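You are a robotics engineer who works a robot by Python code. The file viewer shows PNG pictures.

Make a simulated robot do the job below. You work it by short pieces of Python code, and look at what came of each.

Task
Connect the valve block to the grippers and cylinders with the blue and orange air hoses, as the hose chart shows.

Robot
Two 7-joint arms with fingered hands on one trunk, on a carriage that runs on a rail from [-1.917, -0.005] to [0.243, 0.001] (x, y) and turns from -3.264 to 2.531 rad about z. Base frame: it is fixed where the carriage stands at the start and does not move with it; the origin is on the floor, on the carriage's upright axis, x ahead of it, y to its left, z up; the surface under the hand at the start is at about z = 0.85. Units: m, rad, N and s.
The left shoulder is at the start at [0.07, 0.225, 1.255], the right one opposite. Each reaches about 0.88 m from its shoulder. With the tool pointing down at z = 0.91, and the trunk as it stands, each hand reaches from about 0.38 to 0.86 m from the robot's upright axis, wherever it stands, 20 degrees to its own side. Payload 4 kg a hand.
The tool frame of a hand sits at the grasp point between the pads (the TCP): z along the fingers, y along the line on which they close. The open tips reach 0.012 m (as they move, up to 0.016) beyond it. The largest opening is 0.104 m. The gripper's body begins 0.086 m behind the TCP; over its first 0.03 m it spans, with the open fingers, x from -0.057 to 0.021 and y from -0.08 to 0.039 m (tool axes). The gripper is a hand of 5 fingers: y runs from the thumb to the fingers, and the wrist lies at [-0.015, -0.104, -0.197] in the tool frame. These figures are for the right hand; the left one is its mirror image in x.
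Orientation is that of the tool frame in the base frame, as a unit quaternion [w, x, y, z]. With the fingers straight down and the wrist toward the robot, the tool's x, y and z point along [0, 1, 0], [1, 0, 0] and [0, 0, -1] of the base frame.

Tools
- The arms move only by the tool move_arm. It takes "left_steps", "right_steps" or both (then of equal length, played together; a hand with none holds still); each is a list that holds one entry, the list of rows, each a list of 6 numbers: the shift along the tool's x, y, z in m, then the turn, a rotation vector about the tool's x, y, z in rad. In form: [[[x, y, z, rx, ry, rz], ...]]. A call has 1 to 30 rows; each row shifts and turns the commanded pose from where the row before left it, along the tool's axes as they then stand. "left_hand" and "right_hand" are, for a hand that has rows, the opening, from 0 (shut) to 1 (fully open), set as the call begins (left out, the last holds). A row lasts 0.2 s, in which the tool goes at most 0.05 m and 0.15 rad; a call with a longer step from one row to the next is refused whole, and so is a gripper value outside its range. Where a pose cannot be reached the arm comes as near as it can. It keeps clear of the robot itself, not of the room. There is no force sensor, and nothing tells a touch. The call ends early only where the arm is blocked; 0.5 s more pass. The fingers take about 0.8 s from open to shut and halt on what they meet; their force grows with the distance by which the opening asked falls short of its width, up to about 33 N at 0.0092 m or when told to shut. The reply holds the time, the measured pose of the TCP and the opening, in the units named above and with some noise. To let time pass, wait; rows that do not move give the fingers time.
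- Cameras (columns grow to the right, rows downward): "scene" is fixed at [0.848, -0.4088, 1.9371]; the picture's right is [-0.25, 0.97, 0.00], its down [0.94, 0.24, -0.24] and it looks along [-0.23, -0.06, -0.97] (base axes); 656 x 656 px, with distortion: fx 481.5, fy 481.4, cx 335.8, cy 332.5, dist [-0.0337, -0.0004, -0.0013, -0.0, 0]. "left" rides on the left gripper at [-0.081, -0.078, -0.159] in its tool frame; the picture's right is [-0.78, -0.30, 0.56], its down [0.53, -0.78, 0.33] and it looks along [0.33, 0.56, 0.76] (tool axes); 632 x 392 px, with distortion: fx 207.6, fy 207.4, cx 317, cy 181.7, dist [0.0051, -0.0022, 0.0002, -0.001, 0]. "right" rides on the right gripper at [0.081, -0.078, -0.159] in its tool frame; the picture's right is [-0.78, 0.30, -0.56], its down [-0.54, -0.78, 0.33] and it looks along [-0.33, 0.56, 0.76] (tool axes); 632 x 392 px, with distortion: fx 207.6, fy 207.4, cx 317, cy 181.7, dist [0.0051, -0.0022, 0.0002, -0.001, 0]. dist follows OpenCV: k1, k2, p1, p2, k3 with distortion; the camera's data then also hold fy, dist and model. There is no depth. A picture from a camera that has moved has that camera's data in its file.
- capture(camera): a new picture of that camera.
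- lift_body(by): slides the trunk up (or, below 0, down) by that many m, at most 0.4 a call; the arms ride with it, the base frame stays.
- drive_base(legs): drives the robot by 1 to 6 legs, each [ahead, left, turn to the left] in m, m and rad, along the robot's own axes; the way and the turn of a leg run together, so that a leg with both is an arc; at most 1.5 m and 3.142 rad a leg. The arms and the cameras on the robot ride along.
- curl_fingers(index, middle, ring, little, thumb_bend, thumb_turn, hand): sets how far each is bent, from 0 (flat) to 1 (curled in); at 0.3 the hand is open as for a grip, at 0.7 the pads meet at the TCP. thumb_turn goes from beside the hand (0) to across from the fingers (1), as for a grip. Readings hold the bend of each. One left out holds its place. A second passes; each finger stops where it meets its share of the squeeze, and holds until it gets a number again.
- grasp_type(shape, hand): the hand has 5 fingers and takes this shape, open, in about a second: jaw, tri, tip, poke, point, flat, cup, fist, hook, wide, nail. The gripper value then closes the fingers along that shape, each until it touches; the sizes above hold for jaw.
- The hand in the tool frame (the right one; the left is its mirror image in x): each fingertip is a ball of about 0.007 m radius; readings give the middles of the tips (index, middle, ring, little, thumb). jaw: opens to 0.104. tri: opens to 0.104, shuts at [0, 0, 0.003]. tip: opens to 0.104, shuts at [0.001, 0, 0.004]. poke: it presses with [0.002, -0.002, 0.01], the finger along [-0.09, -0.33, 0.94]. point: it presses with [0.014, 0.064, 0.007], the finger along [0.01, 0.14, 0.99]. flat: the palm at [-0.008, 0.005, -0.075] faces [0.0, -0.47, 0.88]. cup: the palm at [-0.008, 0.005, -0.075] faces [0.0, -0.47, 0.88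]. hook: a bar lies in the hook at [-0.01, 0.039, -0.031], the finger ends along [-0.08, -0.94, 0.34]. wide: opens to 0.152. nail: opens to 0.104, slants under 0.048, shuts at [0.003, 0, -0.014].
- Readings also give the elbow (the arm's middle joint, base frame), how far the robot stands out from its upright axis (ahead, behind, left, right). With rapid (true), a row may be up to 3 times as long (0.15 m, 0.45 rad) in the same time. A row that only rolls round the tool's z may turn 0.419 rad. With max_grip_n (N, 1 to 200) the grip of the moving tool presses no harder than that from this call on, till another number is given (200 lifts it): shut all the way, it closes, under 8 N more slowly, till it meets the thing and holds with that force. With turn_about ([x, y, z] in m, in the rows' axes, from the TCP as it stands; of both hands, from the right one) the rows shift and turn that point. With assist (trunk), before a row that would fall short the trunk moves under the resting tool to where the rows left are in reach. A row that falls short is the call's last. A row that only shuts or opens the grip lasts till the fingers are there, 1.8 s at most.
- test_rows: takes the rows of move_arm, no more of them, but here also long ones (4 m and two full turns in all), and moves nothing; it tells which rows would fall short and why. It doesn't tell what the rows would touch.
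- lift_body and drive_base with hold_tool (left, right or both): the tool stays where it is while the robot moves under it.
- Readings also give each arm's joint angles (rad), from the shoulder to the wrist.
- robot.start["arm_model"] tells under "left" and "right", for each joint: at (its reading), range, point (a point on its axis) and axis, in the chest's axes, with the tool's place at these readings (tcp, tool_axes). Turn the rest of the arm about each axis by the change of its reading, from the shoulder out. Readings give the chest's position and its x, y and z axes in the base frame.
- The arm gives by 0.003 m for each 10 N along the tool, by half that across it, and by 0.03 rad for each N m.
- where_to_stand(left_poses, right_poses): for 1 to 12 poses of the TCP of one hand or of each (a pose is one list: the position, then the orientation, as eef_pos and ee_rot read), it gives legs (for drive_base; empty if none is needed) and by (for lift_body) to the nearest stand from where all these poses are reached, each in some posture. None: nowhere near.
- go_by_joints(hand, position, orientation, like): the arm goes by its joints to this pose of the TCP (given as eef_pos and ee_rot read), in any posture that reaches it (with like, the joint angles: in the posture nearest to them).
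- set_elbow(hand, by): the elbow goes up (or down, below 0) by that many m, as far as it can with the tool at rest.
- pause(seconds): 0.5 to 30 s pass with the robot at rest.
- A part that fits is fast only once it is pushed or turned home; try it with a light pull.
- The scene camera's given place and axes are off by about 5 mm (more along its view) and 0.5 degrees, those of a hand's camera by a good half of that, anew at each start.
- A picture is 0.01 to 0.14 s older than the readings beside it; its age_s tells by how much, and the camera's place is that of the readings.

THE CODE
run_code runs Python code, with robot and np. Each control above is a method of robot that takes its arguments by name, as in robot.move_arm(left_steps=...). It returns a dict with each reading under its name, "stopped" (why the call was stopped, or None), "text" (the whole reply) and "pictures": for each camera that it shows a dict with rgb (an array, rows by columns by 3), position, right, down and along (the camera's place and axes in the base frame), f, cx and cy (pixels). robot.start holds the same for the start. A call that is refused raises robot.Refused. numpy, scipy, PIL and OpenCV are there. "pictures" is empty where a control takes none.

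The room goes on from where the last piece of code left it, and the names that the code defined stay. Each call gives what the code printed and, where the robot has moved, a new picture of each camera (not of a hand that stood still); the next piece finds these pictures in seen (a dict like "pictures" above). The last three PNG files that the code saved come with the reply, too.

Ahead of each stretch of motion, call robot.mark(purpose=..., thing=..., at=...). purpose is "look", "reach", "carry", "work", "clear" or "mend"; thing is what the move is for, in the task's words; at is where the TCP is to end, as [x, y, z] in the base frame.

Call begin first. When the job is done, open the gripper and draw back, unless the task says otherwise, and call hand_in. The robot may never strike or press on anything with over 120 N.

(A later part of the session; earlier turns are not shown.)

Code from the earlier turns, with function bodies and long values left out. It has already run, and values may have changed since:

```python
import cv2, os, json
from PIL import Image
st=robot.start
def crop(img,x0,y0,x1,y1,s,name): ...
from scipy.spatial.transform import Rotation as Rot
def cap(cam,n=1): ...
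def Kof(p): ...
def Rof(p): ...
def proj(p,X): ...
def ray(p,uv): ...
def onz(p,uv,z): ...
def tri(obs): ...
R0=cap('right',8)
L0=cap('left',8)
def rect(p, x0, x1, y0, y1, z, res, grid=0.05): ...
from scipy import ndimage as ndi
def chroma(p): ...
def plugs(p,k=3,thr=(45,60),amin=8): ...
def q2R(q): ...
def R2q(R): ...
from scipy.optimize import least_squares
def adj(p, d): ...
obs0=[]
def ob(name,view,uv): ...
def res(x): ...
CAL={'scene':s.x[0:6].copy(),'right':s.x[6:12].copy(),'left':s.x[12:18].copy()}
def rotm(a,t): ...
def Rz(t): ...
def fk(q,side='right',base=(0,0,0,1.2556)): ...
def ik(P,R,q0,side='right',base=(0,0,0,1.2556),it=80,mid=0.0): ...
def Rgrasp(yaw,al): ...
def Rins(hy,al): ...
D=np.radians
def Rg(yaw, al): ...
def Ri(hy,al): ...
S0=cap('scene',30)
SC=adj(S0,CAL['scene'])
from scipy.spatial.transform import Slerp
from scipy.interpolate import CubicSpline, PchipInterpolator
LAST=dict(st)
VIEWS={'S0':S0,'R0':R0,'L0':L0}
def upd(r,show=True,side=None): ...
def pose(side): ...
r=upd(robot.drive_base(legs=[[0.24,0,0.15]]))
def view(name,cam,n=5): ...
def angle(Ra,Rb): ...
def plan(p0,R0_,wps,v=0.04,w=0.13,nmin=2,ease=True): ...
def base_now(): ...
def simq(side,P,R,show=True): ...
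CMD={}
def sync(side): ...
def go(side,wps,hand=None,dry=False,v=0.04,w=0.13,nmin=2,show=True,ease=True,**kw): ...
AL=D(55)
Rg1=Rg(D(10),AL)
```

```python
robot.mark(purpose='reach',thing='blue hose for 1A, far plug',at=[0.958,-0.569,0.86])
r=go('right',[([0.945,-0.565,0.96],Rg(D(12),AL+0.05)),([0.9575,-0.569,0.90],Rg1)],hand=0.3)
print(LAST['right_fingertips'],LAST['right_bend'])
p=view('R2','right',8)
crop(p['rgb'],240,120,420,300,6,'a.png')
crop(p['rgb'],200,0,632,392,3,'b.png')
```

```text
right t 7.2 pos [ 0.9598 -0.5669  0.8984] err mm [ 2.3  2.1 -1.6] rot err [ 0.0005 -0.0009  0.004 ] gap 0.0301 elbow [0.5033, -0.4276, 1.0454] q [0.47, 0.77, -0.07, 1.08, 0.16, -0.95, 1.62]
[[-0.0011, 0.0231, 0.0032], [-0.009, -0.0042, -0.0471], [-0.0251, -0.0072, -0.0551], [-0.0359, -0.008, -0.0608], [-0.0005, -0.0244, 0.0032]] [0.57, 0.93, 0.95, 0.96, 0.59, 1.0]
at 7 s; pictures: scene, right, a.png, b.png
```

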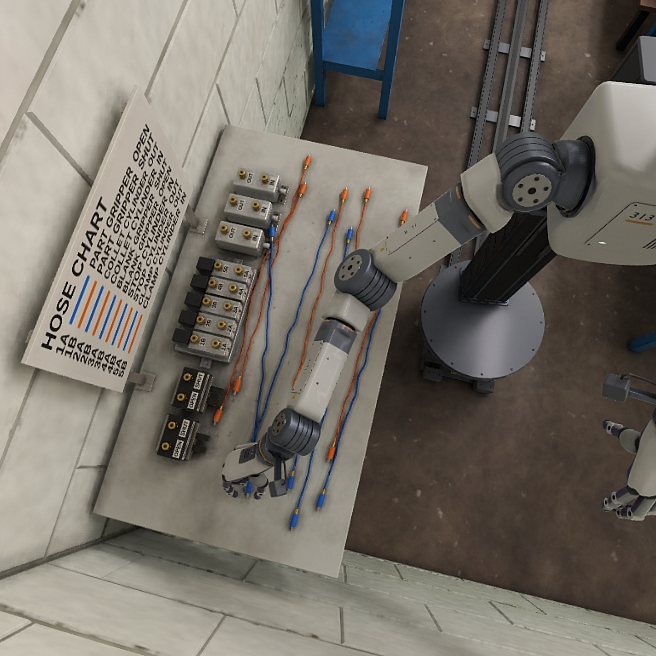

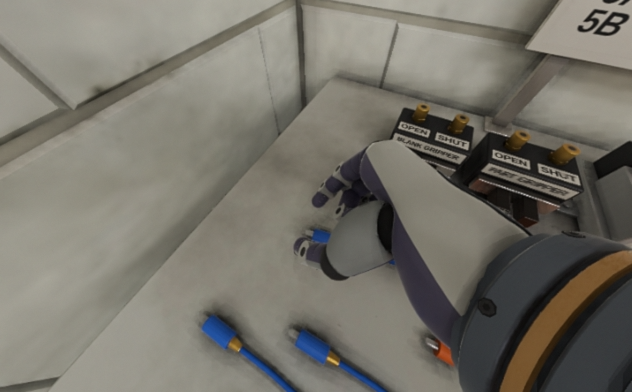

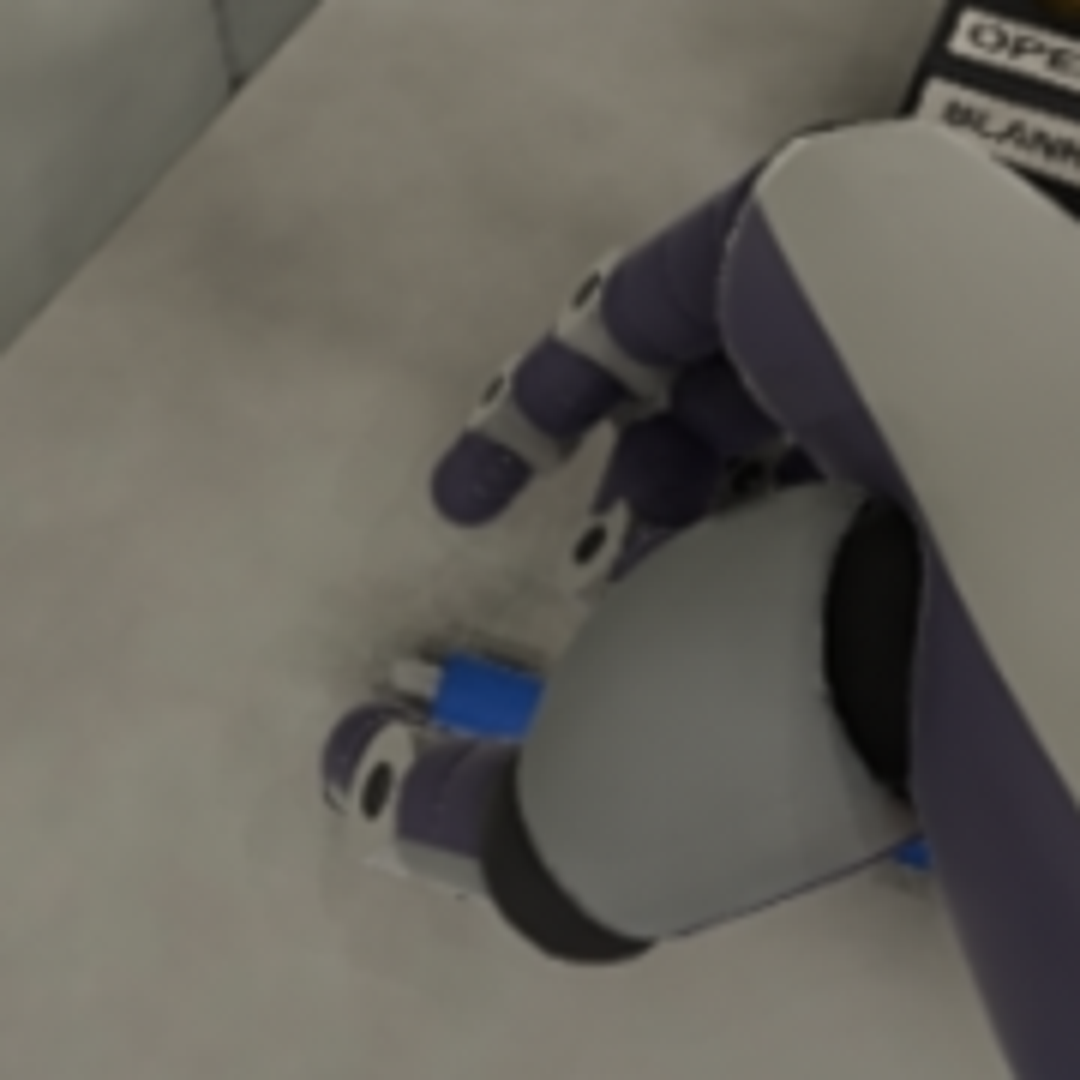

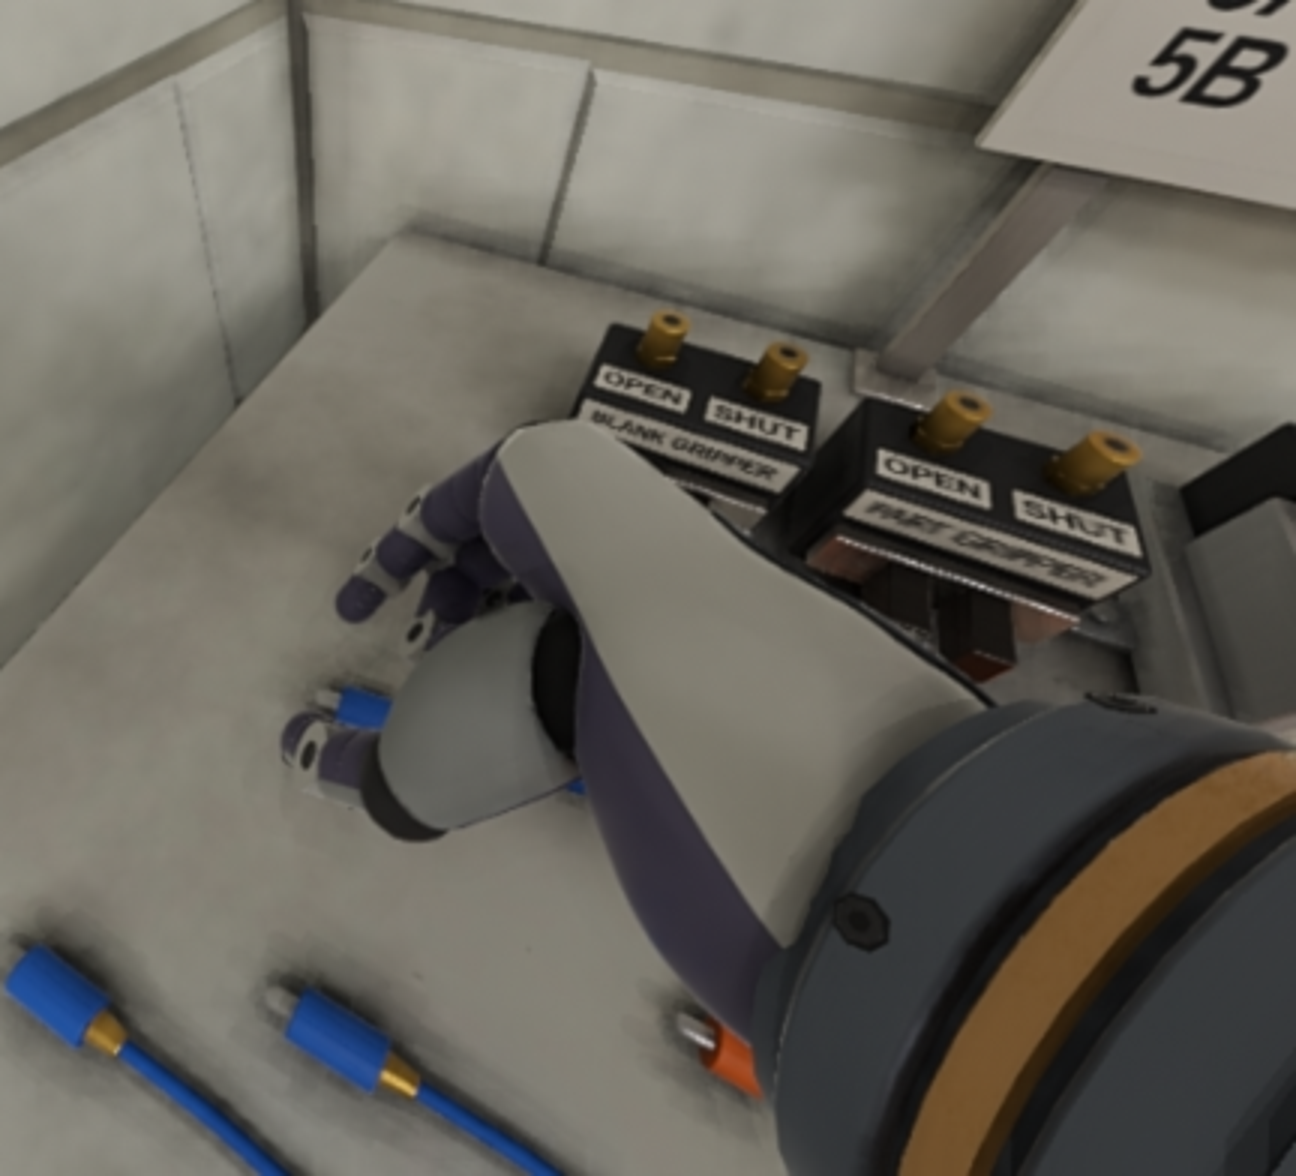

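```python
def hole(p,uv,r=2.2,ry=None,ang=0.,it=6):
    # sub-pixel centre of a dark spot in a brass face (red channel)
    f=p.get('rgbf',p['rgb']).astype(np.float32)[...,0]; c=np.array(uv,float); ry=ry or r
    g=np.linspace(-1,1,21); gx,gy=np.meshgrid(g,g); m=gx**2+gy**2<=1
    ca,sa=np.cos(ang),np.sin(ang); ox=r*gx*ca-ry*gy*sa; oy=r*gx*sa+ry*gy*ca
    for k in range(it):
        v=ndi.map_coordinates(f,[c[1]+oy,c[0]+ox],order=3)
        lo=v[m].min(); hi=np.percentile(v[m],80); w=np.clip(lo+0.7*(hi-lo)-v,0,None)*m
        c=c+np.array([(w*ox).sum(),(w*oy).sum()])/w.sum()
    return c
apx={'c3o':(408,133),'c3i':(497,152),'c2o':(371,241),'c2i':(463,262),'c1o':(334,355),'c1i':(426,375),
'5B':(312,500),'5A':(394,519),'4B':(288,572),'4A':(372,591),'3B':(264,644),'3A':(348,664),'2B':(241,718),'2A':(326,738),'1B':(216,794),'1A':(302,814),
'PS':(188,946),'PO':(163,1027),'BS':(127,1141),'BO':(101,1224)}
SU={k:hole(S0,(140+v[0]/4-.5,140+v[1]/4-.5),1.8) for k,v in apx.items()}
for k,v in SU.items(): print(k,v.round(2),onz(SC,v,0.913).round(4))
R2=VIEWS['R2']; R1=VIEWS['R1']
R2U={k:hole(R2,(200+v[0]/3-.5,v[1]/3-.5),r_,r_*0.7,0.3) for k,v,r_ in (('BO',(672,320),3.5),('BS',(790,352),4),('PO',(970,402),4.5),('PS',(1118,444),5.5))}
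print(R2U)
for c,uv,d,sz in plugs(R2,6): print(c,np.round(uv,2),np.round(sz,1),np.round(onz(adj(R2,CAL['right']),uv,0.857),4))
for c,uv,d,sz in plugs(R1,3.3): print('R1',c,np.round(uv,2),np.round(sz,1),np.round(onz(adj(R1,CAL['right']),uv,0.857),4))
for c,uv,d,sz in plugs(VIEWS['L1'],5): print('L1',c,np.round(uv,2),np.round(sz,1),np.round(onz(adj(VIEWS['L1'],CAL['left']),uv,0.857),4))
crop(R1['rgb'],280,270,400,392,9,'a.png')
```

```text
c3o [241.16 171.68] [ 0.2551 -0.7832  0.913 ]
c3i [263.56 176.45] [ 0.2547 -0.7266  0.913 ]
c2o [232.   198.94] [ 0.3311 -0.7831  0.913 ]
c2i [254.78 203.88] [ 0.3307 -0.7265  0.913 ]
c1o [222.73 227.21] [ 0.4071 -0.7827  0.913 ]
c1i [245.93 232.35] [ 0.4068 -0.7258  0.913 ]
5B [217.09 264.37] [ 0.4998 -0.7675  0.913 ]
5A [237.67 269.03] [ 0.4994 -0.7181  0.913 ]
4B [211.28 282.14] [ 0.5444 -0.7674  0.913 ]
4A [232.11 286.93] [ 0.5441 -0.7179  0.913 ]
3B [205.43 300.28] [ 0.589  -0.7672  0.913 ]
3A [226.44 305.3 ] [ 0.589  -0.7176  0.913 ]
2B [199.45 318.64] [ 0.6333 -0.7671  0.913 ]
2A [220.62 323.78] [ 0.6333 -0.7176  0.913 ]
1B [193.37 337.62] [ 0.6782 -0.7669  0.913 ]
1A [214.73 342.75] [ 0.678  -0.7174  0.913 ]
PS [186.44 376.55] [ 0.7648 -0.7548  0.913 ]
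PO [180.29 396.56] [ 0.8094 -0.7542  0.913 ]
BS [171.18 424.9 ] [ 0.8713 -0.7543  0.913 ]
BO [164.71 445.78] [ 0.9159 -0.7539  0.913 ]
{'BO': array([423.40805341, 106.28889361]), 'BS': array([462.38446624, 117.14673102]), 'PO': array([522.74734275, 134.09877516]), 'PS': array([571.57021215, 147.84090974])}
O [444.18 353.4 ] [15.9 11.1] [ 0.8202 -0.5304  0.857 ]
B [320.46 236.26] [14.   9.5] [ 0.9535 -0.5713  0.857 ]
B [217.4  331.27] [29.8 18.2] [ 0.993  -0.4574  0.857 ]
B [311.94 346.67] [33.2 16.6] [ 0.9174 -0.4849  0.857 ]
B [289.47 389.64] [6.6 4. ] [ 0.9204 -0.4551  0.857 ]
B [380.31 389.84] [6.7 3.5] [ 0.8599 -0.4861  0.857 ]
R1 O [265.92 188.65] [8.2 4.2] [ 0.8415 -0.4144  0.857 ]
R1 O [273.43 211.36] [8.6 4.2] [ 0.8033 -0.4664  0.857 ]
R1 O [294.86 220.97] [7.7 3.8] [ 0.8197 -0.5314  0.857 ]
R1 O [450.18 364.13] [9.3 3.8] [ 0.7586 -1.2955  0.857 ]
L1 O [628.   125.15] [11.   7.8] [ 0.8472 -0.4122  0.857 ]
L1 B [587.91  57.6 ] [13.   9.2] [ 0.9964 -0.4561  0.857 ]
L1 B [579.88  88.92] [13.5  9.3] [ 0.9431 -0.4112  0.857 ]
L1 B [505.74 139.93] [78.2 18.2] [ 0.907  -0.2739  0.857 ]
L1 B [496.88 151.38] [4.6 4.3] [ 0.8914 -0.2501  0.857 ]
L1 B [557.19 157.3 ] [7.4 5.8] [ 0.8377 -0.3149  0.857 ]
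L1 B [571.36 197.39] [109.9  39.8] [ 0.7665 -0.291   0.857 ]
L1 B [609.59 258.4 ] [41.5 24. ] [ 0.6709 -0.2765  0.857 ]
at 7 s; pictures: a.png
```

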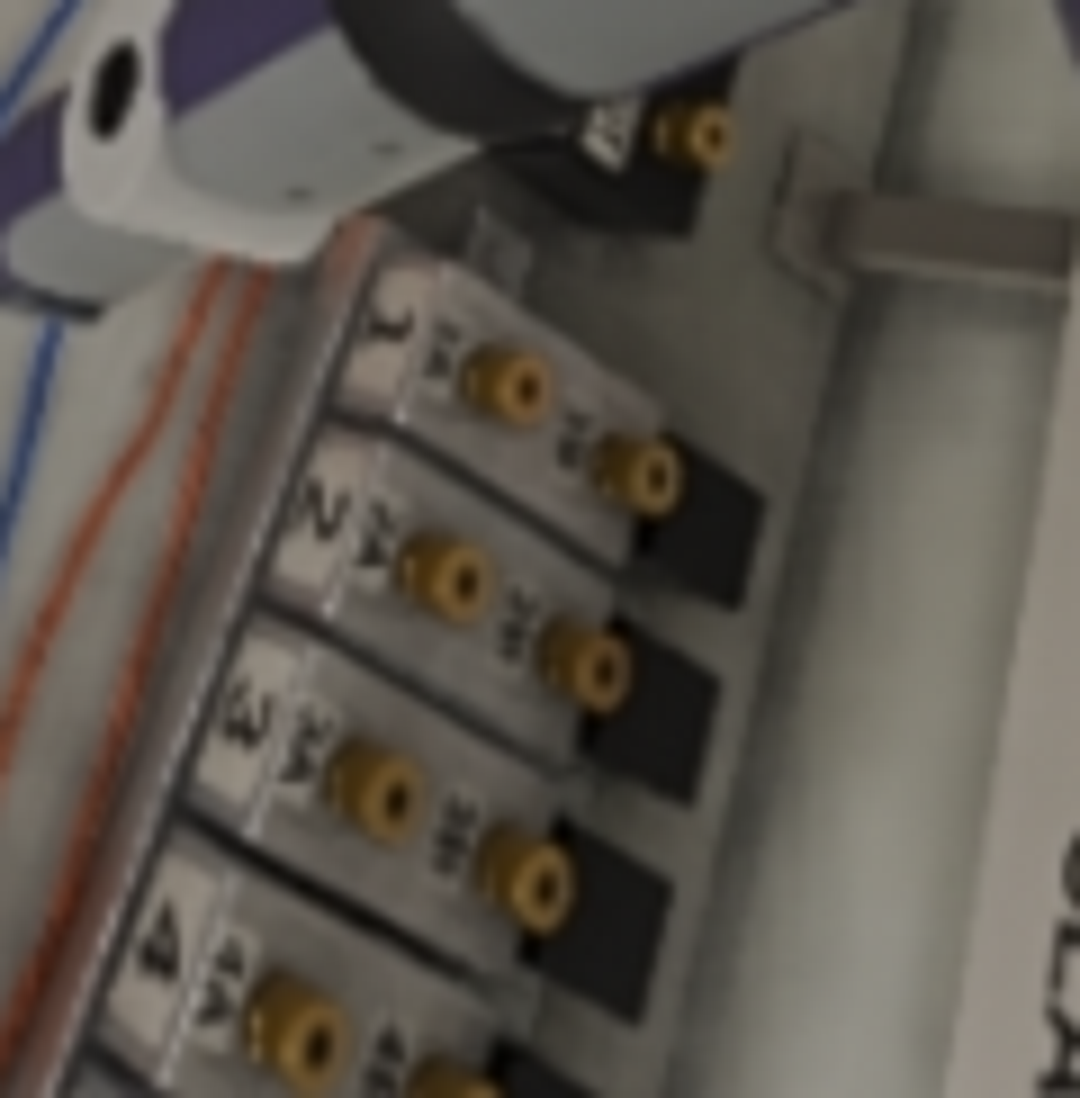

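```python
OBS=[]   # (landmark, view, uv, sigma)
def ob(n,v,uv,sg=0.3): OBS.append((n,v,np.array(uv,float),sg))
for k,v in SU.items(): ob(k,'S0',v,0.15)
for n,v,uv in obs0:
    if n[0] in 'ob': ob(n,v+'0',uv,0.35)
    elif v=='R': ob(n,'R0',hole(R0,uv,2.0,2.6,0.3),0.2)
for k,v in R2U.items(): ob(k,'R2',v,0.25)
for k,v in {'1A':(527,387),'1B':(657,477),'2A':(468,582),'2B':(604,670),'3A':(397,797),'3B':(545,888),'4A':(319,1046),'PS':(712,136)}.items():
    ob(k,'R1',hole(R1,(280+v[0]/9-.5,270+v[1]/9-.5),1.8,2.5,0.3),0.2)
ob('b4p','R2',(217.4,331.27),0.6); ob('b3p','R2',(311.94,346.67),0.6)
ob('o5p','R1',(265.92,188.65));ob('o4p','R1',(273.43,211.36));ob('o3p','R1',(294.86,220.97))
ob('b4p','L1',(587.91,57.6));ob('b5p','L1',(579.88,88.92))
GROUP={**{k:0 for k in SU if k[0]=='c'},**{k:1 for k in SU if k[0] in '12345'},**{k:2 for k in SU if k[0] in 'PB'}}
def tool_pert(p,d):
    # pose error of the tool: rotation (base axes) about the TCP, and shift
    q=dict(p); Rr=Rot.from_rotvec(d[:3]).as_matrix(); t=p.get('tcp',p['position'])
    q['position']=t+Rr@(p['position']-t)+d[3:]
    for k in('right','down','along'): q[k]=Rr@p[k]
    return q
def BA(sp=0.001,sr=0.002,verbose=True):
    global LM,CAL,VD,ZP
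    names=sorted({o[0] for o in OBS}); vs=sorted({o[1] for o in OBS if VIEWS[o[1]]['cam']!='scene'}); cn=['scene','right','left']
    X0=[]
    for n in names:
        o=[o for o in OBS if o[0]==n][0]; X0.append(onz(adj(VIEWS[o[1]],CAL[VIEWS[o[1]]['cam']]),o[2],0.913 if n in GROUP else 0.857))
    byv={v:[o for o in OBS if o[1]==v] for v in {o[1] for o in OBS}}
    nv=len(vs); i0=22+6*nv
    def cam(x,v):
        p=VIEWS[v]; i=cn.index(p['cam']); p=adj(p,x[6*i:6*i+6])
        return tool_pert(p,x[22+6*vs.index(v):28+6*vs.index(v)]) if v in vs else p
    def res(x):
        X=x[i0:].reshape(-1,3); r=[]
        for v,os_ in byv.items():
            r.append(((proj(cam(x,v),X[[names.index(o[0]) for o in os_]])-np.array([o[2] for o in os_]))/np.array([o[3] for o in os_])[:,None]).ravel())
        r+=[x[0:3]/0.006,x[3:6]/[0.005,0.005,0.01],x[6:9]/0.004,x[9:12]/0.002,x[12:15]/0.004,x[15:18]/0.002]
        d=x[22:i0].reshape(-1,6); r+=[(d[:,:3]/sr).ravel(),(d[:,3:]/sp).ravel()]
        r.append([(X[i,2]-x[19+GROUP[n]])/0.0001 if n in GROUP else ((X[i,2]-x[18])/0.0005 if n[0] in 'ob' and n!='b5m' else 0) for i,n in enumerate(names)])
        return np.concatenate(r)
    s=least_squares(res,np.r_[CAL['scene'],CAL['right'],CAL['left'],0.857,0.913,0.913,0.913,np.zeros(6*nv),np.ravel(X0)],x_scale=1e-3,loss='soft_l1',f_scale=2)
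    x=s.x; CAL={c:x[6*i:6*i+6].copy() for i,c in enumerate(cn)}; LM=dict(zip(names,x[i0:].reshape(-1,3))); VD={v:x[22+6*i:28+6*i] for i,v in enumerate(vs)}; ZP=x[18]
    if verbose:
        sd=np.sqrt(np.diag(np.linalg.inv(s.jac.T@s.jac)))
        print('cost',s.cost,'n',len(OBS)*2); print('cal',(x[:18].reshape(3,6)*1e3).round(1)); print('sd',(sd[:18].reshape(3,6)*1e3).round(1)); print('z',x[18:22].round(4),sd[18:22].round(4))
        for v in vs: print(v,(VD[v]*1e3).round(1),'rms',np.sqrt(np.mean([(proj(cam(x,v),LM[o[0]])-o[2])**2 for o in byv[v]])).round(2))
BA()
for n in LM: print(n,LM[n].round(4),end='; ')
```

```text
cost 12.06569454402329 n 162
cal [[-9.8 -5.1 -7.9  5.7 -6.6 -1.4]
 [-0.5 -0.3 -1.3 -0.1  0.4  1.8]
 [-1.1 -7.3  0.5  0.7  0.5 -1.9]]
sd [[3.5 3.5 2.4 3.7 3.9 2.4]
 [2.1 2.3 2.6 1.3 1.3 1.9]
 [2.9 3.4 2.8 1.8 1.6 2. ]]
z [0.8632 0.9202 0.9246 0.923 ] [0.0025 0.0025 0.0025 0.0024]
L0 [-0.8  0.3 -0.  -0.2 -0.1  0.1] rms 0.11
L1 [-0.4  0.1 -0.5 -0.1 -0.2  0.1] rms 0.04
R0 [-0.3 -0.6 -0.8  0.  -0.1  0.5] rms 0.1
R1 [ 0.2 -0.3  0.5  0.4 -0.1 -0.6] rms 0.06
R2 [ 0.4 -0.   0.4  0.2  0.3 -0.2] rms 0.07
1A [ 0.6723 -0.7127  0.9246]; 1B [ 0.6725 -0.7614  0.9246]; 2A [ 0.6284 -0.7128  0.9246]; 2B [ 0.6284 -0.7616  0.9246]; 3A [ 0.5846 -0.7128  0.9246]; 3B [ 0.5846 -0.7616  0.9246]; 4A [ 0.5406 -0.7129  0.9246]; 4B [ 0.5408 -0.7617  0.9246]; 5A [ 0.4967 -0.7131  0.9246]; 5B [ 0.4969 -0.7617  0.9246]; BO [ 0.9065 -0.7497  0.923 ]; BS [ 0.8624 -0.7499  0.923 ]; PO [ 0.8014 -0.7498  0.923 ]; PS [ 0.7574 -0.7501  0.923 ]; b1p [ 0.948 -0.568  0.863]; b2m [ 0.2855 -0.547   0.8631]; b2p [ 0.8796 -0.5892  0.8632]; b3m [ 0.322  -0.493   0.8632]; b3p [ 0.9177 -0.4832  0.8632]; b4m [ 0.3954 -0.438   0.8632]; b4p [ 0.9911 -0.4564  0.8631]; b5m [ 0.3441 -0.3745  0.8613]; b5p [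 0.9384 -0.4114  0.8634]; c1i [ 0.4036 -0.7218  0.9202]; c1o [ 0.4038 -0.778   0.9202]; c2i [ 0.3285 -0.7223  0.9202]; c2o [ 0.3287 -0.7784  0.9202]; c3i [ 0.2534 -0.7223  0.9202]; c3o [ 0.2535 -0.7782  0.9202]; o2m [ 0.2296 -0.636   0.8631]; o3p [ 0.8149 -0.5291  0.8631]; o4m [ 0.2047 -0.475   0.8632]; o4p [ 0.7993 -0.4649  0.8631]; o5m [ 0.2432 -0.3742  0.8631]; o5p [ 0.8367 -0.414   0.8632];
at 7 s; pictures: none, as the robot has not moved
```

```python
from scipy.spatial import ConvexHull
def C(name):
    p=VIEWS[name]; q=adj(p,CAL[p['cam']])
    return tool_pert(q,VD[name]) if name in VD else q
def basis(a):
    u=np.cross(a,[0.3,0.5,0.81]); u/=np.linalg.norm(u); return u,np.cross(a,u)
def circ(c,a,r,n=48):
    u,v=basis(a); t=np.linspace(0,2*np.pi,n,endpoint=False); return c+r*(np.outer(np.cos(t),u)+np.outer(np.sin(t),v))
def hull(p,c0,c1,r0,r1=None):
    a=(c1-c0)/np.linalg.norm(c1-c0); U=proj(p,np.vstack([circ(c0,a,r0),circ(c1,a,r1 or r0)])); return U[ConvexHull(U).vertices]
def resample(H,step=1.0):
    Hc=np.vstack([H,H[:1]]); s=np.r_[0,np.cumsum(np.linalg.norm(np.diff(Hc,axis=0),axis=1))]; u=np.arange(0,s[-1],step)
    f=lambda u:np.c_[np.interp(u%s[-1],s,Hc[:,0]),np.interp(u%s[-1],s,Hc[:,1])]
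    P=f(u); t=f(u+0.6)-f(u-0.6); t/=np.linalg.norm(t,axis=1)[:,None]; n=np.c_[t[:,1],-t[:,0]]
    n*=np.sign(((P-H.mean(0))*n).sum(1))[:,None]; return P,n
def sdist(H,E):
    e=np.roll(H,-1,0)-H; n=np.c_[e[:,1],-e[:,0]]; n/=np.linalg.norm(n,axis=1)[:,None]+1e-12
    n*=np.sign(((H-H.mean(0))*n).sum(1))[:,None]
    return (E@n.T-(H*n).sum(1)).max(1)
def samp(img,P): return np.stack([ndi.map_coordinates(img[...,c],[P[...,1],P[...,0]],order=1,mode='nearest') for c in range(3)],-1)
def iscol(c,col):
    r,g,b=c[...,0],c[...,1],c[...,2]; s=r+g+b+20
    if col=='B': return ((b-r)/s>0.2)&(g>r)
    if col=='O': return ((r-g)/s>0.2)
    if col=='Y': return ((r-b)/s>0.2)&((r-g)/s<0.2)
def edges(p,H,col,rng_=3.0,step=1.0):
    img=p.get('rgbf',p['rgb']).astype(np.float32); P,n=resample(H,step); ts=np.arange(-rng_-2,rng_+2.01,0.25)
    pr=samp(img,P[:,None,:]+ts[None,:,None]*n[:,None,:]); ic=iscol(pr,col); E=[];OUT=[]
    for i in range(len(P)):
        tr=[j for j in range(8,len(ts)-8) if ic[i,j] and not ic[i,j+1]]
        if not tr: continue
        j=min(tr,key=lambda j:abs(ts[j])); ci=pr[i,j-7]; co=pr[i,min(j+7,len(ts)-1)]
        if not ic[i,j-7] or ic[i,min(j+7,len(ts)-1)]: continue
        d=ci-co; d=d-0.6*d.mean(); w=(pr[i]-co)@d/((ci-co)@d)
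        k=[k for k in range(j-6,j+7) if w[k]>=0.5>w[k+1]]
        if not k: continue
        k=k[0]; E.append(P[i]+n[i]*(ts[k]+0.25*(w[k]-0.5)/(w[k]-w[k+1]))); OUT.append(co)
    return np.array(E).reshape(-1,2),np.array(OUT).reshape(-1,3)
PL=dict(rb=0.007,Lb=0.027,rs=0.003,Ls=0.008,Lf=0.01)
def body(p,F,a): return hull(p,F,F-a*PL['Lb'],PL['rb'])
def overlay(p,c,hw,s,polys=(),pts=(),name=None,gain=1.0):
    hw=(hw,hw) if np.isscalar(hw) else hw
    x0,y0=c[0]-hw[0],c[1]-hw[1]; M=np.float32([[s,0,-x0*s],[0,s,-y0*s]])
    im=cv2.warpAffine(np.clip(p.get('rgbf',p['rgb'])*gain,0,255).astype(np.uint8),M,(int(2*hw[0]*s),int(2*hw[1]*s)),flags=cv2.INTER_CUBIC)
    for H,colr in polys: cv2.polylines(im,[np.round((H-[x0,y0])*s*8).astype(np.int32)],True,colr,1,cv2.LINE_AA,3)
    for E,colr in pts:
        for e in np.reshape(E,(-1,2)): cv2.circle(im,tuple(int(v) for v in np.round((e-[x0,y0])*s)),2,colr,-1)
    if name: Image.fromarray(im).save(name)
    return im
def plugpolys(p,F,a,colr=(0,255,0)): return [(body(p,F,a),colr),(hull(p,F,F+a*PL['Ls'],PL['rs']),colr),(hull(p,F-a*PL['Lb'],F-a*(PL['Lb']+PL['Lf']),0.0045,0.0035),colr)]
def ya(y,e=0): return np.array([np.cos(y)*np.cos(e),np.sin(y)*np.cos(e),np.sin(e)])
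p=C('R2'); ims=[]
for n in ('b3p','b4p'):
    x=np.r_[LM[n][0]+0.0135,LM[n][1],0,0.007,0.027]
    for it in range(4):
        f=lambda x:hull(p,np.r_[x[:2],ZP],np.r_[x[:2],ZP]-ya(x[2])*x[4],x[3])
        E,O=edges(p,f(x),'B')
        x=least_squares(lambda x:sdist(f(x),E),x,x_scale=[1e-3,1e-3,.05,1e-3,1e-3],loss='cauchy',f_scale=0.3).x
    print(n,x.round(5),len(E)); PL['rb'],PL['Lb']=x[3],x[4]
    F=np.r_[x[:2],ZP]; ims.append(overlay(p,proj(p,F-0.012*ya(x[2])),35,9,plugpolys(p,F,ya(x[2])),[(E,(255,0,0))]))
Image.fromarray(np.hstack(ims)).save('a.png')
a=ya(D(10)); F=LM['b1p']+0.0135*a
def ball(p,c,r):
    d=c-p['position']; d/=np.linalg.norm(d); return proj(p,circ(c,d,r))
tips=p['tips']@p['Rt'].T+p['tcp']; p_=adj(VIEWS['R2'],CAL['right'])
overlay(p,(320,230),45,11,plugpolys(p,F,a)+[(ball(p_,t,0.007),(255,255,0)) for t in tips[[0,4]]],name='b.png');
```

```text
b3p [ 0.93054 -0.48376  0.01066  0.00612  0.02529] 106
b4p [ 1.00261 -0.45763 -0.0395   0.00615  0.02292] 96
at 7 s; pictures: a.png, b.png
```

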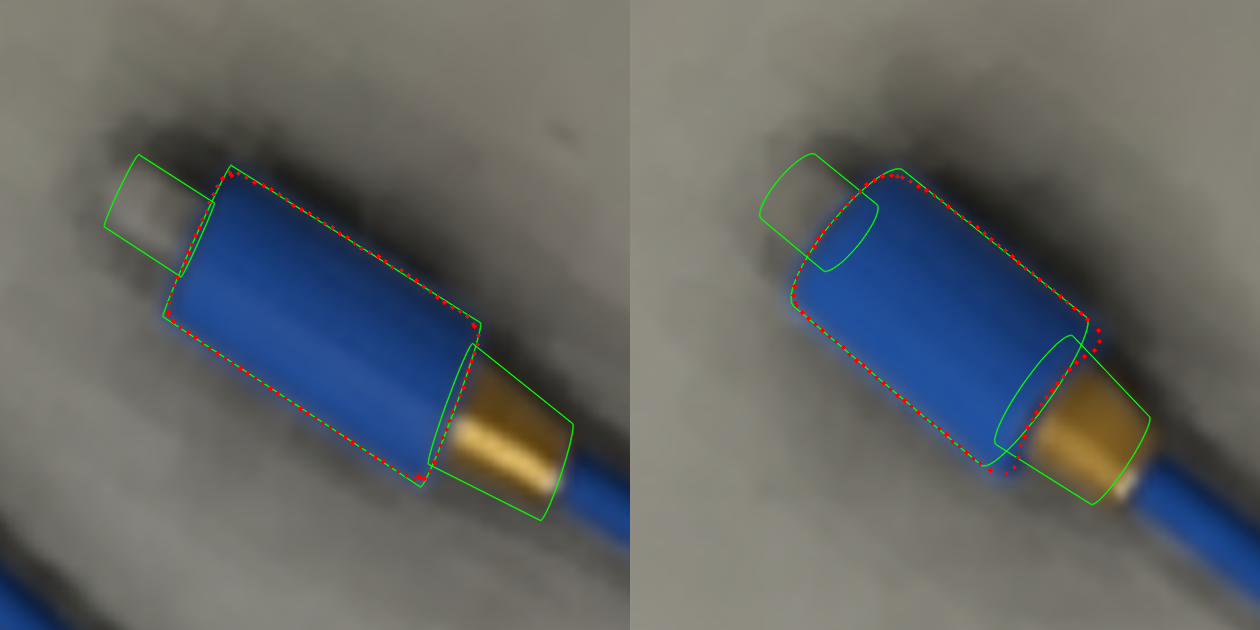

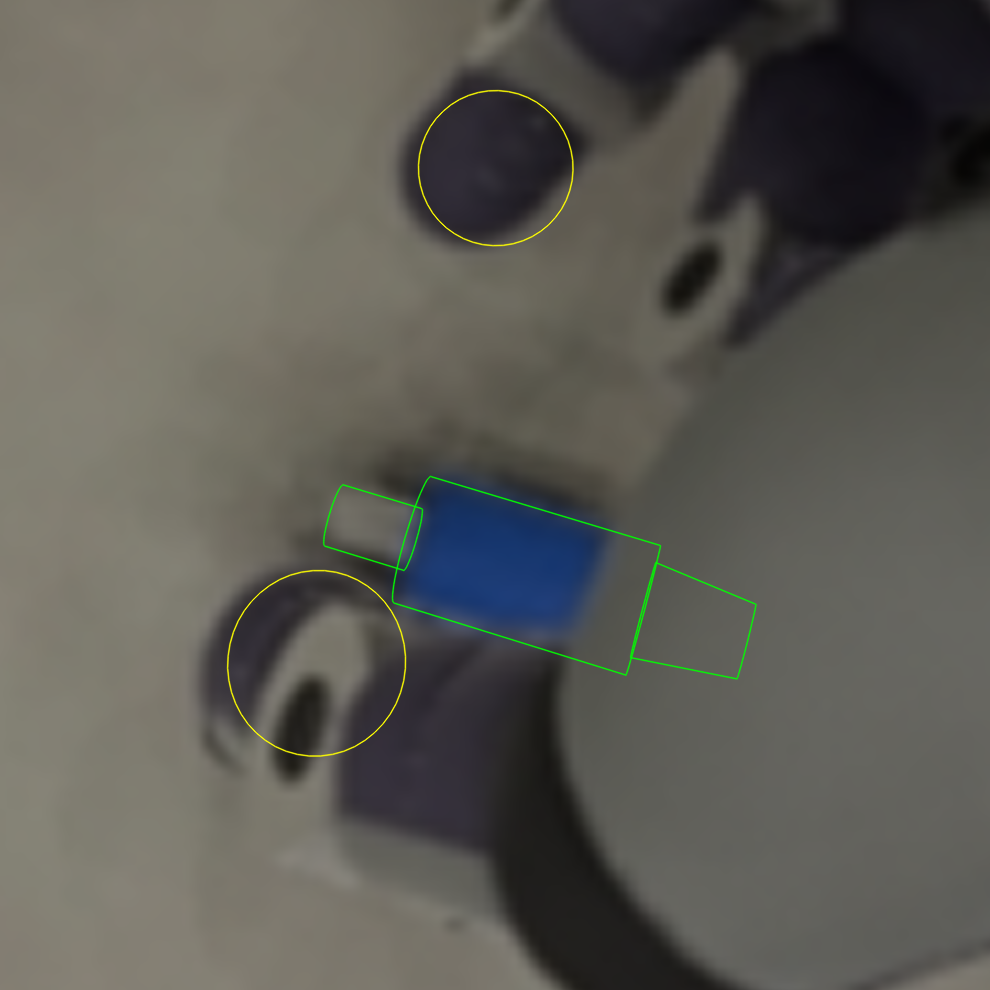

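```python
PL.update(rb=0.0062,Lb=0.0255)
def fitflat(p,F,yaw,col,z=None,it=4,show=True):
    z=F[2] if z is None else z
    x=np.r_[F[:2],yaw]; x0=x.copy(); f=lambda x:body(p,np.r_[x[:2],z],ya(x[2]))
    for i in range(it):
        E,O=edges(p,f(x),col)
        x=least_squares(lambda x:np.r_[sdist(f(x),E),(x[2]-x0[2])/0.1],x,x_scale=[1e-3,1e-3,.05],loss='cauchy',f_scale=0.3).x
    return np.r_[x[:2],z],x[2],E
p=adj(VIEWS['R2'],CAL['right'])
F,yw,E=fitflat(p,np.r_[LM['b1p'][:2]+0.0127*ya(D(10))[:2],ZP],D(10),'B'); print(F,np.degrees(yw))
PIN={'right':np.array([0.0005,-0.0005,0.004]),'left':np.array([-0.0005,-0.0005,0.004])}
def grasp_pose(side,F,yaw,back=0.012,up=0.001,al=None):
    al=AL if al is None else al
    R=Rg(yaw,al if side=='right' else -al)
    return F-back*ya(yaw)+[0,0,up]-R@PIN[side],R
Pg,Rgp=grasp_pose('right',F,yw); print(Pg)
sync('right')
r=go('right',[(Pg+[0,0,0.012],Rgp),(Pg,Rgp)],v=0.012)
print(LAST['right_fingertips'])
p=view('R3','right',6); p=C('R3')
F2,yw2,E=fitflat(p,F,yw,'B'); print(F2,np.degrees(yw2))
tips=p['tips']@p['Rt'].T+p['tcp']; print(tips.round(4))
overlay(p,(320,230),45,11,plugpolys(p,F2,ya(yw2))+[(ball(p,t,0.007),(255,255,0)) for t in tips[[0,4]]],[(E,(255,0,0))],name='b.png');
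```

```text
[ 0.96014729 -0.56660577  0.86315373] 7.971412082013451
[ 0.94565483 -0.56914006  0.86714355]
right t 8.7 pos [ 0.9458 -0.5698  0.8688] err mm [ 0.1 -0.7  1.7] rot err [-0.0008 -0.0023 -0.003 ] gap 0.0301 elbow [0.4925, -0.4261, 1.04] q [0.42, 0.76, -0.08, 1.08, 0.11, -0.92, 1.72]
[[-0.0011, 0.0231, 0.0032], [-0.009, -0.0042, -0.0471], [-0.0251, -0.0072, -0.0551], [-0.0359, -0.008, -0.0608], [-0.0005, -0.0244, 0.0032]]
[ 0.95983225 -0.56695534  0.86315373] 8.816676133018959
[[ 0.9499 -0.5926  0.8656]
 [ 0.9111 -0.5703  0.9021]
 [ 0.8931 -0.5697  0.8994]
 [ 0.881  -0.5706  0.8979]
 [ 0.9439 -0.5454  0.8659]]
at 9 s; pictures: scene, right, b.png
```

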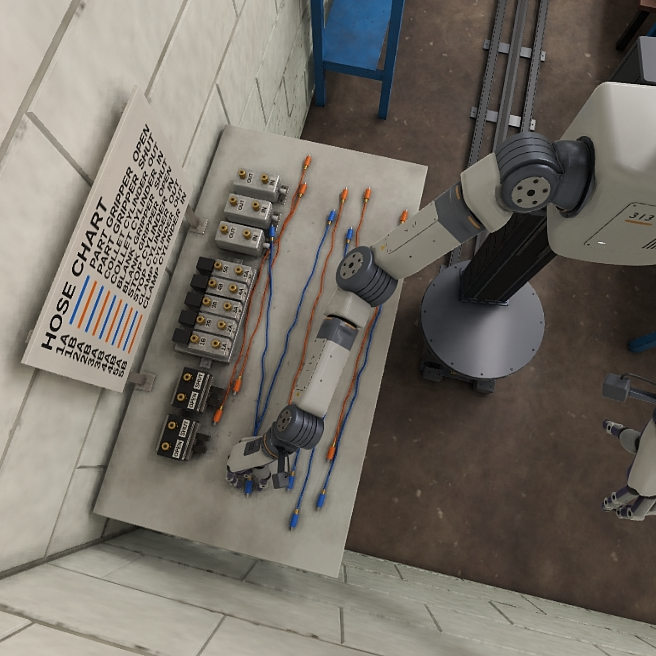

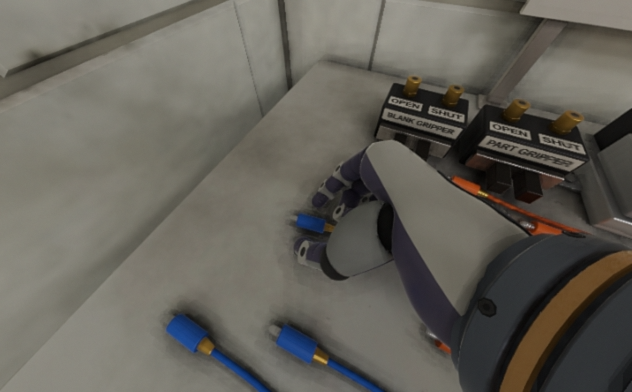

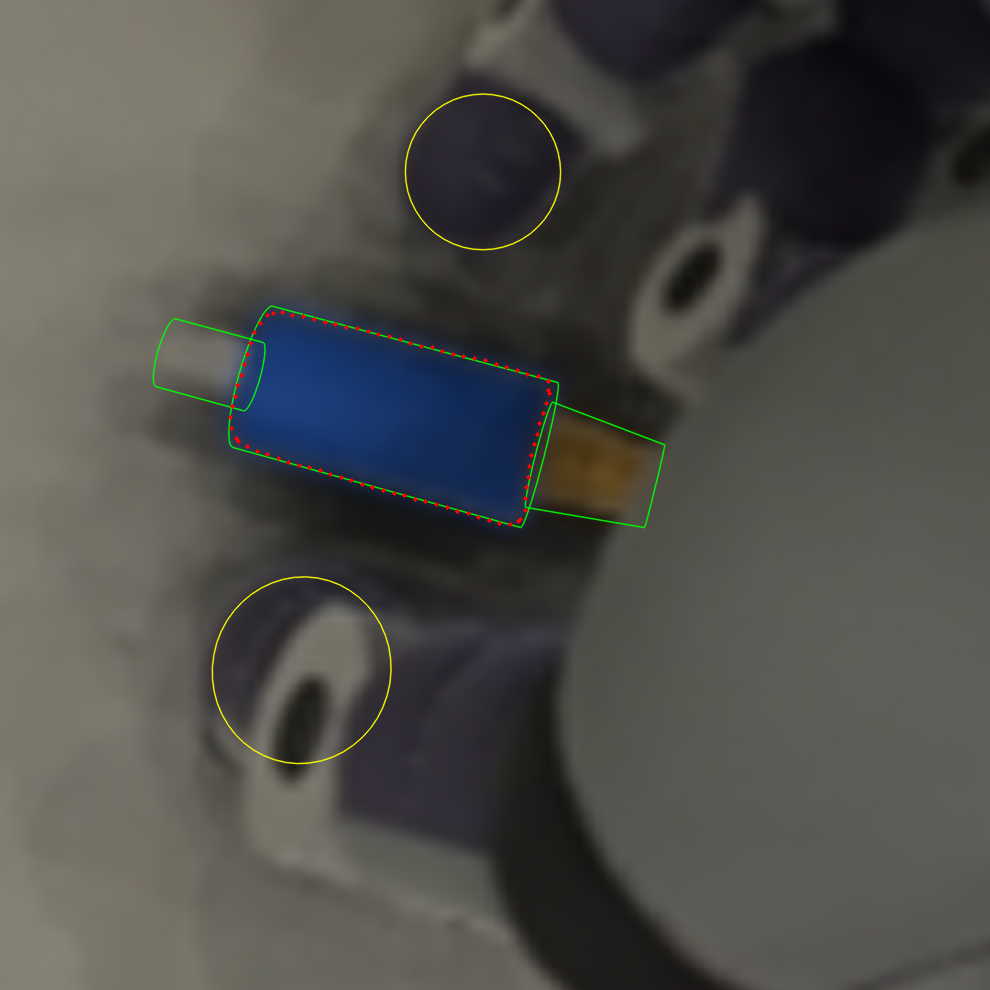

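```python
for k in ('R0','R1','R2','R3','L0','L1'):
    p=VIEWS[k]; s=p['cam']
    if 'tcp' not in p: p['tcp']=np.array(st[s+'_eef_pos']); p['Rt']=q2R(st[s+'_ee_rot']); p['q']=np.array(st[s+'_joint angles']); p['tips']=np.array(st[s+'_fingertips'])
    print(k,(p['Rt'].T@(p['position']-p['tcp'])*1e3).round(1),(Rof(p)@p['Rt']).round(4).ravel())
p=VIEWS['R3']
for k in ('BO','BS','PO','PS'):
    u0=proj(C('R3'),LM[k]); u=hole(p,u0,{'BO':3.5,'BS':4,'PO':4.5,'PS':5.5}[k],{'BO':2.2,'BS':2.4,'PO':2.8,'PS':3.2}[k],0.3); print(k,u0.round(2),u.round(2)); ob(k,'R3',u,0.25)
# plug body centres as landmarks in the close views
for v,ns in (('R2',('b3p','b4p')),('R3',('b3p','b4p','b1p'))):
    for n in ns:
        y0={'b3p':0.01,'b4p':-0.0,'b1p':0.15}[n]
        Fq,yq,E=fitflat(C(v),LM[n]+0.0127*ya(y0),y0,'B',z=ZP); cq=Fq-PL['Lb']/2*ya(yq); print(v,n,cq.round(4),round(yq,3))
        OBS[:]=[o for o in OBS if not(o[0]==n and o[1]==v)]; ob(n,v,proj(C(v),cq),0.3)
BA()
```

```text
R0 [  80.3  -78.6 -158.5] [-0.7756  0.2979 -0.5565 -0.5358 -0.7768  0.3308 -0.3338  0.5547  0.7621]
R1 [  79.8  -77.7 -159.4] [-0.7766  0.2965 -0.5559 -0.535  -0.7763  0.3334 -0.3326  0.5563  0.7615]
R2 [  81.1  -79.  -160.1] [-0.776   0.2959 -0.5571 -0.5344 -0.7775  0.3315 -0.3349  0.555   0.7615]
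R3 [  80.4  -77.7 -160.3] [-0.7759  0.2953 -0.5576 -0.5337 -0.7786  0.3303 -0.3366  0.5538  0.7615]
L0 [ -80.6  -77.  -157.8] [-0.7747 -0.2966  0.5584  0.5367 -0.7755  0.3326  0.3343  0.5574  0.76  ]
L1 [ -80.2  -77.8 -159.6] [-0.7751 -0.2967  0.5579  0.5362 -0.7758  0.3325  0.3343  0.5568  0.7605]
BO [413.62  78.51] [414.56  78.01]
BS [455.65  87.93] [456.67  87.5 ]
PO [520.8  102.82] [521.72 102.28]
PS [573.38 114.74] [574.46 114.37]
R2 b3p [ 0.9179 -0.4839  0.8632] 0.015
R2 b4p [ 0.9899 -0.4572  0.8632] -0.038
R3 b3p [ 0.9173 -0.4848  0.8632] 0.012
R3 b4p [ 0.9893 -0.458   0.8632] -0.037
R3 b1p [ 0.9472 -0.5689  0.8632] 0.154
cost 14.245261825758025 n 176
cal [[-10.2  -4.2  -8.9   6.8  -6.5  -1.6]
 [  0.5  -0.2  -1.8  -0.4   0.5   1.5]
 [ -0.7  -7.9  -0.3   0.8   0.7  -1.5]]
sd [[3.4 3.5 2.4 3.8 3.8 2.3]
 [2.1 2.1 2.5 1.2 1.2 1.9]
 [2.9 3.3 2.7 1.8 1.6 1.9]]
z [0.8619 0.9195 0.9242 0.9229] [0.0022 0.0023 0.0024 0.0021]
L0 [-0.9  0.3 -0.1 -0.3 -0.1  0.1] rms 0.12
L1 [-0.2  0.1 -0.6 -0.1 -0.1  0. ] rms 0.07
R0 [-0.2 -0.4 -0.8 -0.1 -0.2  0.4] rms 0.1
R1 [-0.  -0.4  0.9  0.5 -0.1 -0.7] rms 0.07
R2 [ 0.5 -0.3 -0.1 -0.1 -0.1  0.1] rms 0.06
R3 [ 0.4  0.   0.1  0.3  0.5 -0. ] rms 0.03
at 9 s; pictures: none, as the robot has not moved
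```

```python
# mean camera-to-tool transform, so that the camera's pose gives a second reading of the tool
def hand_eye(side):
    ks=[k for k,p in VIEWS.items() if p['cam']==side and 'tcp' in p]
    t=np.mean([VIEWS[k]['Rt'].T@(VIEWS[k]['position']-VIEWS[k]['tcp']) for k in ks],0)
    M=np.mean([Rof(VIEWS[k])@VIEWS[k]['Rt'] for k in ks],0); U,_,Vt=np.linalg.svd(M); return t,U@Vt
HE={'right':hand_eye('right'),'left':hand_eye('left')}
def tool_of(name):
    p=VIEWS[name]; p=tool_pert(p,VD[name]) if name in VD else p
    t,M=HE[p['cam']]; U,_,Vt=np.linalg.svd(Rof(p)); R=(U@Vt).T@M; return p['position']-R@t,R
print(tool_of('R2')[0],tool_of('R3')[0],VIEWS['R3']['position']-VIEWS['R2']['position'])
CMD['right']=tool_of('R3')
Pg,Rgp=grasp_pose('right',np.r_[F2[:2],ZP],yw2,up=0.0005); print(Pg,Pg-CMD['right'][0])
robot.mark(purpose='reach',thing='blue hose for 1A, far plug',at=Pg.round(3).tolist())
r=go('right',[(Pg,Rgp)],nmin=1)
p=view('R4','right',3); print(tool_of('R4')[0])
def grip(side,val,**kw):
    r=upd(robot.move_arm(**{side+'_steps':[[[0,0,0,0,0,0]]],side+'_hand':val},**kw),show=False)
    print('t',LAST['t'],'gap',LAST[side+'_finger_gap'],'tips',np.array(LAST[side+'_fingertips'])[[0,4]].tolist(),'pos',LAST[side+'_eef_pos']); return r
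r=grip('right',0.0)
p=view('R5','right',6); p=C('R5'); print(tool_of('R5')[0])
F3,yw3,E=fitflat(p,np.r_[F2[:2],ZP],yw2,'B'); print(F3,np.degrees(yw3))
t_,R_=tool_of('R5'); tips=p['tips']@R_.T+t_; print(tips.round(4))
overlay(p,(320,230),45,11,plugpolys(p,F3,ya(yw3))+[(ball(p,t,0.007),(255,255,0)) for t in tips[[0,4]]],[(E,(255,0,0))],name='b.png',gain=1.4);
```

```text
[ 0.95976389 -0.56630078  0.8993493 ] [ 0.94540756 -0.56969119  0.86919305] [-0.0116 -0.0024 -0.03  ]
[ 0.94537875 -0.56970314  0.86540407] [-2.88051111e-05 -1.19511923e-05 -3.78897857e-03]
right t 9.7 pos [ 0.9449 -0.571   0.8657] err mm [-0.5 -1.3  0.3] rot err [ 0.0019 -0.0001 -0.0001] gap 0.0301 elbow [0.4917, -0.4265, 1.0398] q [0.41, 0.76, -0.08, 1.06, 0.13, -0.89, 1.7]
[ 0.9460861  -0.57015656  0.86519018]
t 11.4 gap 0.0016 tips [[0.0017, 0.0031, 0.0023], [0.0009, -0.0059, 0.0005]] pos [0.9457, -0.5698, 0.867]
[ 0.94568889 -0.57096208  0.86842914]
[ 0.95913526 -0.56210795  0.86191425] 12.724711743799256
[[ 0.9489 -0.5736  0.8675]
 [ 0.9071 -0.5741  0.9069]
 [ 0.8888 -0.5717  0.9042]
 [ 0.877  -0.5754  0.9024]
 [ 0.9458 -0.565   0.8685]]
at 12 s; pictures: scene, right, b.png
```

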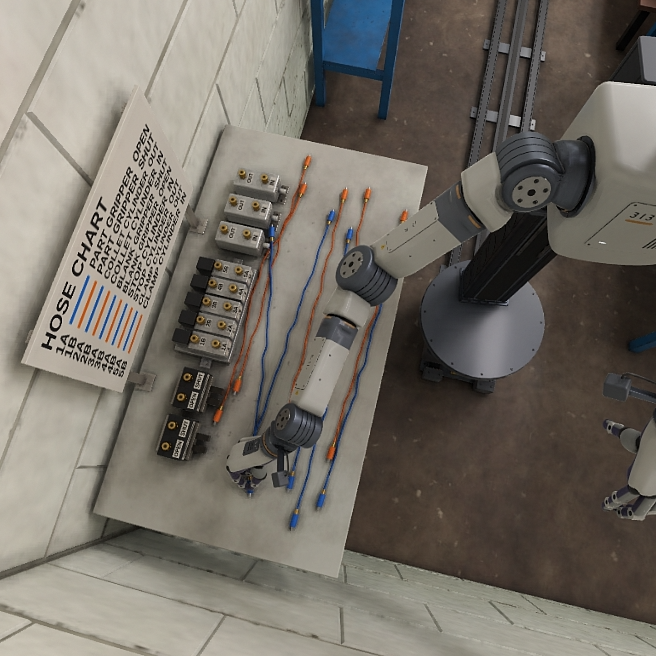

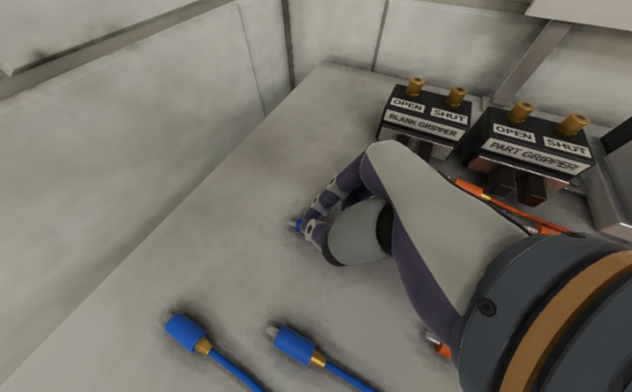

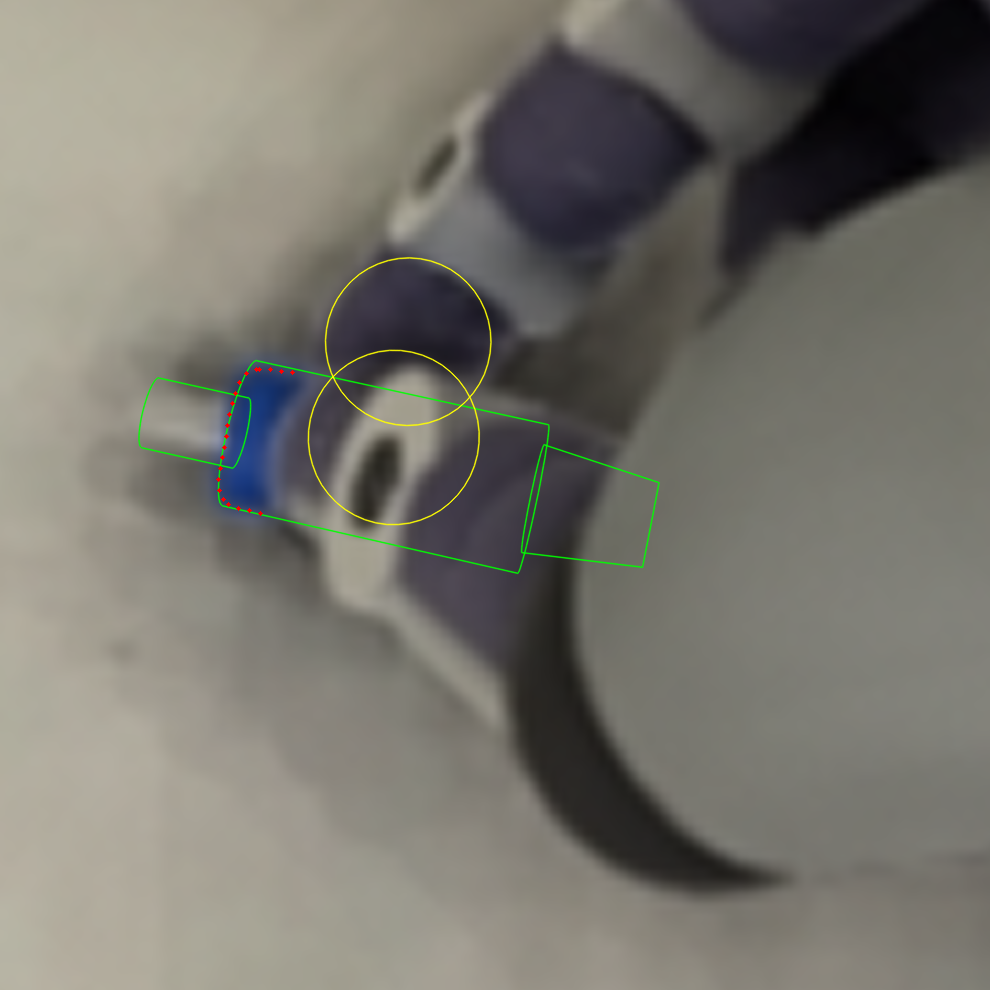

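```python
robot.mark(purpose='mend',thing='blue hose for 1A, far plug',at=[0.945,-0.57,0.859])
R_=CMD['right'][1]; d=R_.T@np.array([0,0,-0.003])
r=upd(robot.move_arm(right_steps=[[[0]*6,[0]*6,list(d)+[0,0,0],list(d)+[0,0,0]]],right_hand=0.27),side='right')
CMD['right']=(CMD['right'][0]+[0,0,-0.006],R_)
p=view('R6','right',6); p=C('R6'); print(CMD['right'][0],tool_of('R6')[0],LAST['right_fingertips'])
F3,yw3,E=fitflat(p,np.r_[F2[:2],ZP],yw2,'B'); print(F3,np.degrees(yw3))
t_,R_=tool_of('R6'); tips=p['tips']@R_.T+t_; print(tips.round(4))
overlay(p,(320,230),45,11,plugpolys(p,F3,ya(yw3))+[(ball(p,t,0.007),(255,255,0)) for t in tips[[0,4]]],[(E,(255,0,0))],name='b.png',gain=1.4);
```

```text
right pos [0.9448, -0.5709, 0.8618] rot [-0.024, 0.95, 0.074, 0.303] gap 0.0291 elbow [0.4944, -0.4273, 1.0374] q [0.41, 0.76, -0.08, 1.05, 0.12, -0.88, 1.7]
[ 0.94537875 -0.56970314  0.85940407] [ 0.944457   -0.57126554  0.86287502] [[0.0, 0.0205, 0.004], [-0.0076, -0.0041, -0.0479], [-0.0255, -0.0079, -0.0552], [-0.0361, -0.0076, -0.0621], [0.0005, -0.0214, 0.0027]]
[ 0.95942438 -0.56492992  0.86191425] 12.832238050644971
[[ 0.9499 -0.5912  0.8596]
 [ 0.9103 -0.5723  0.8976]
 [ 0.8912 -0.5715  0.8932]
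 [ 0.8787 -0.5737  0.8927]
 [ 0.9431 -0.5498  0.8609]]
at 14 s; pictures: scene, right, b.png
```

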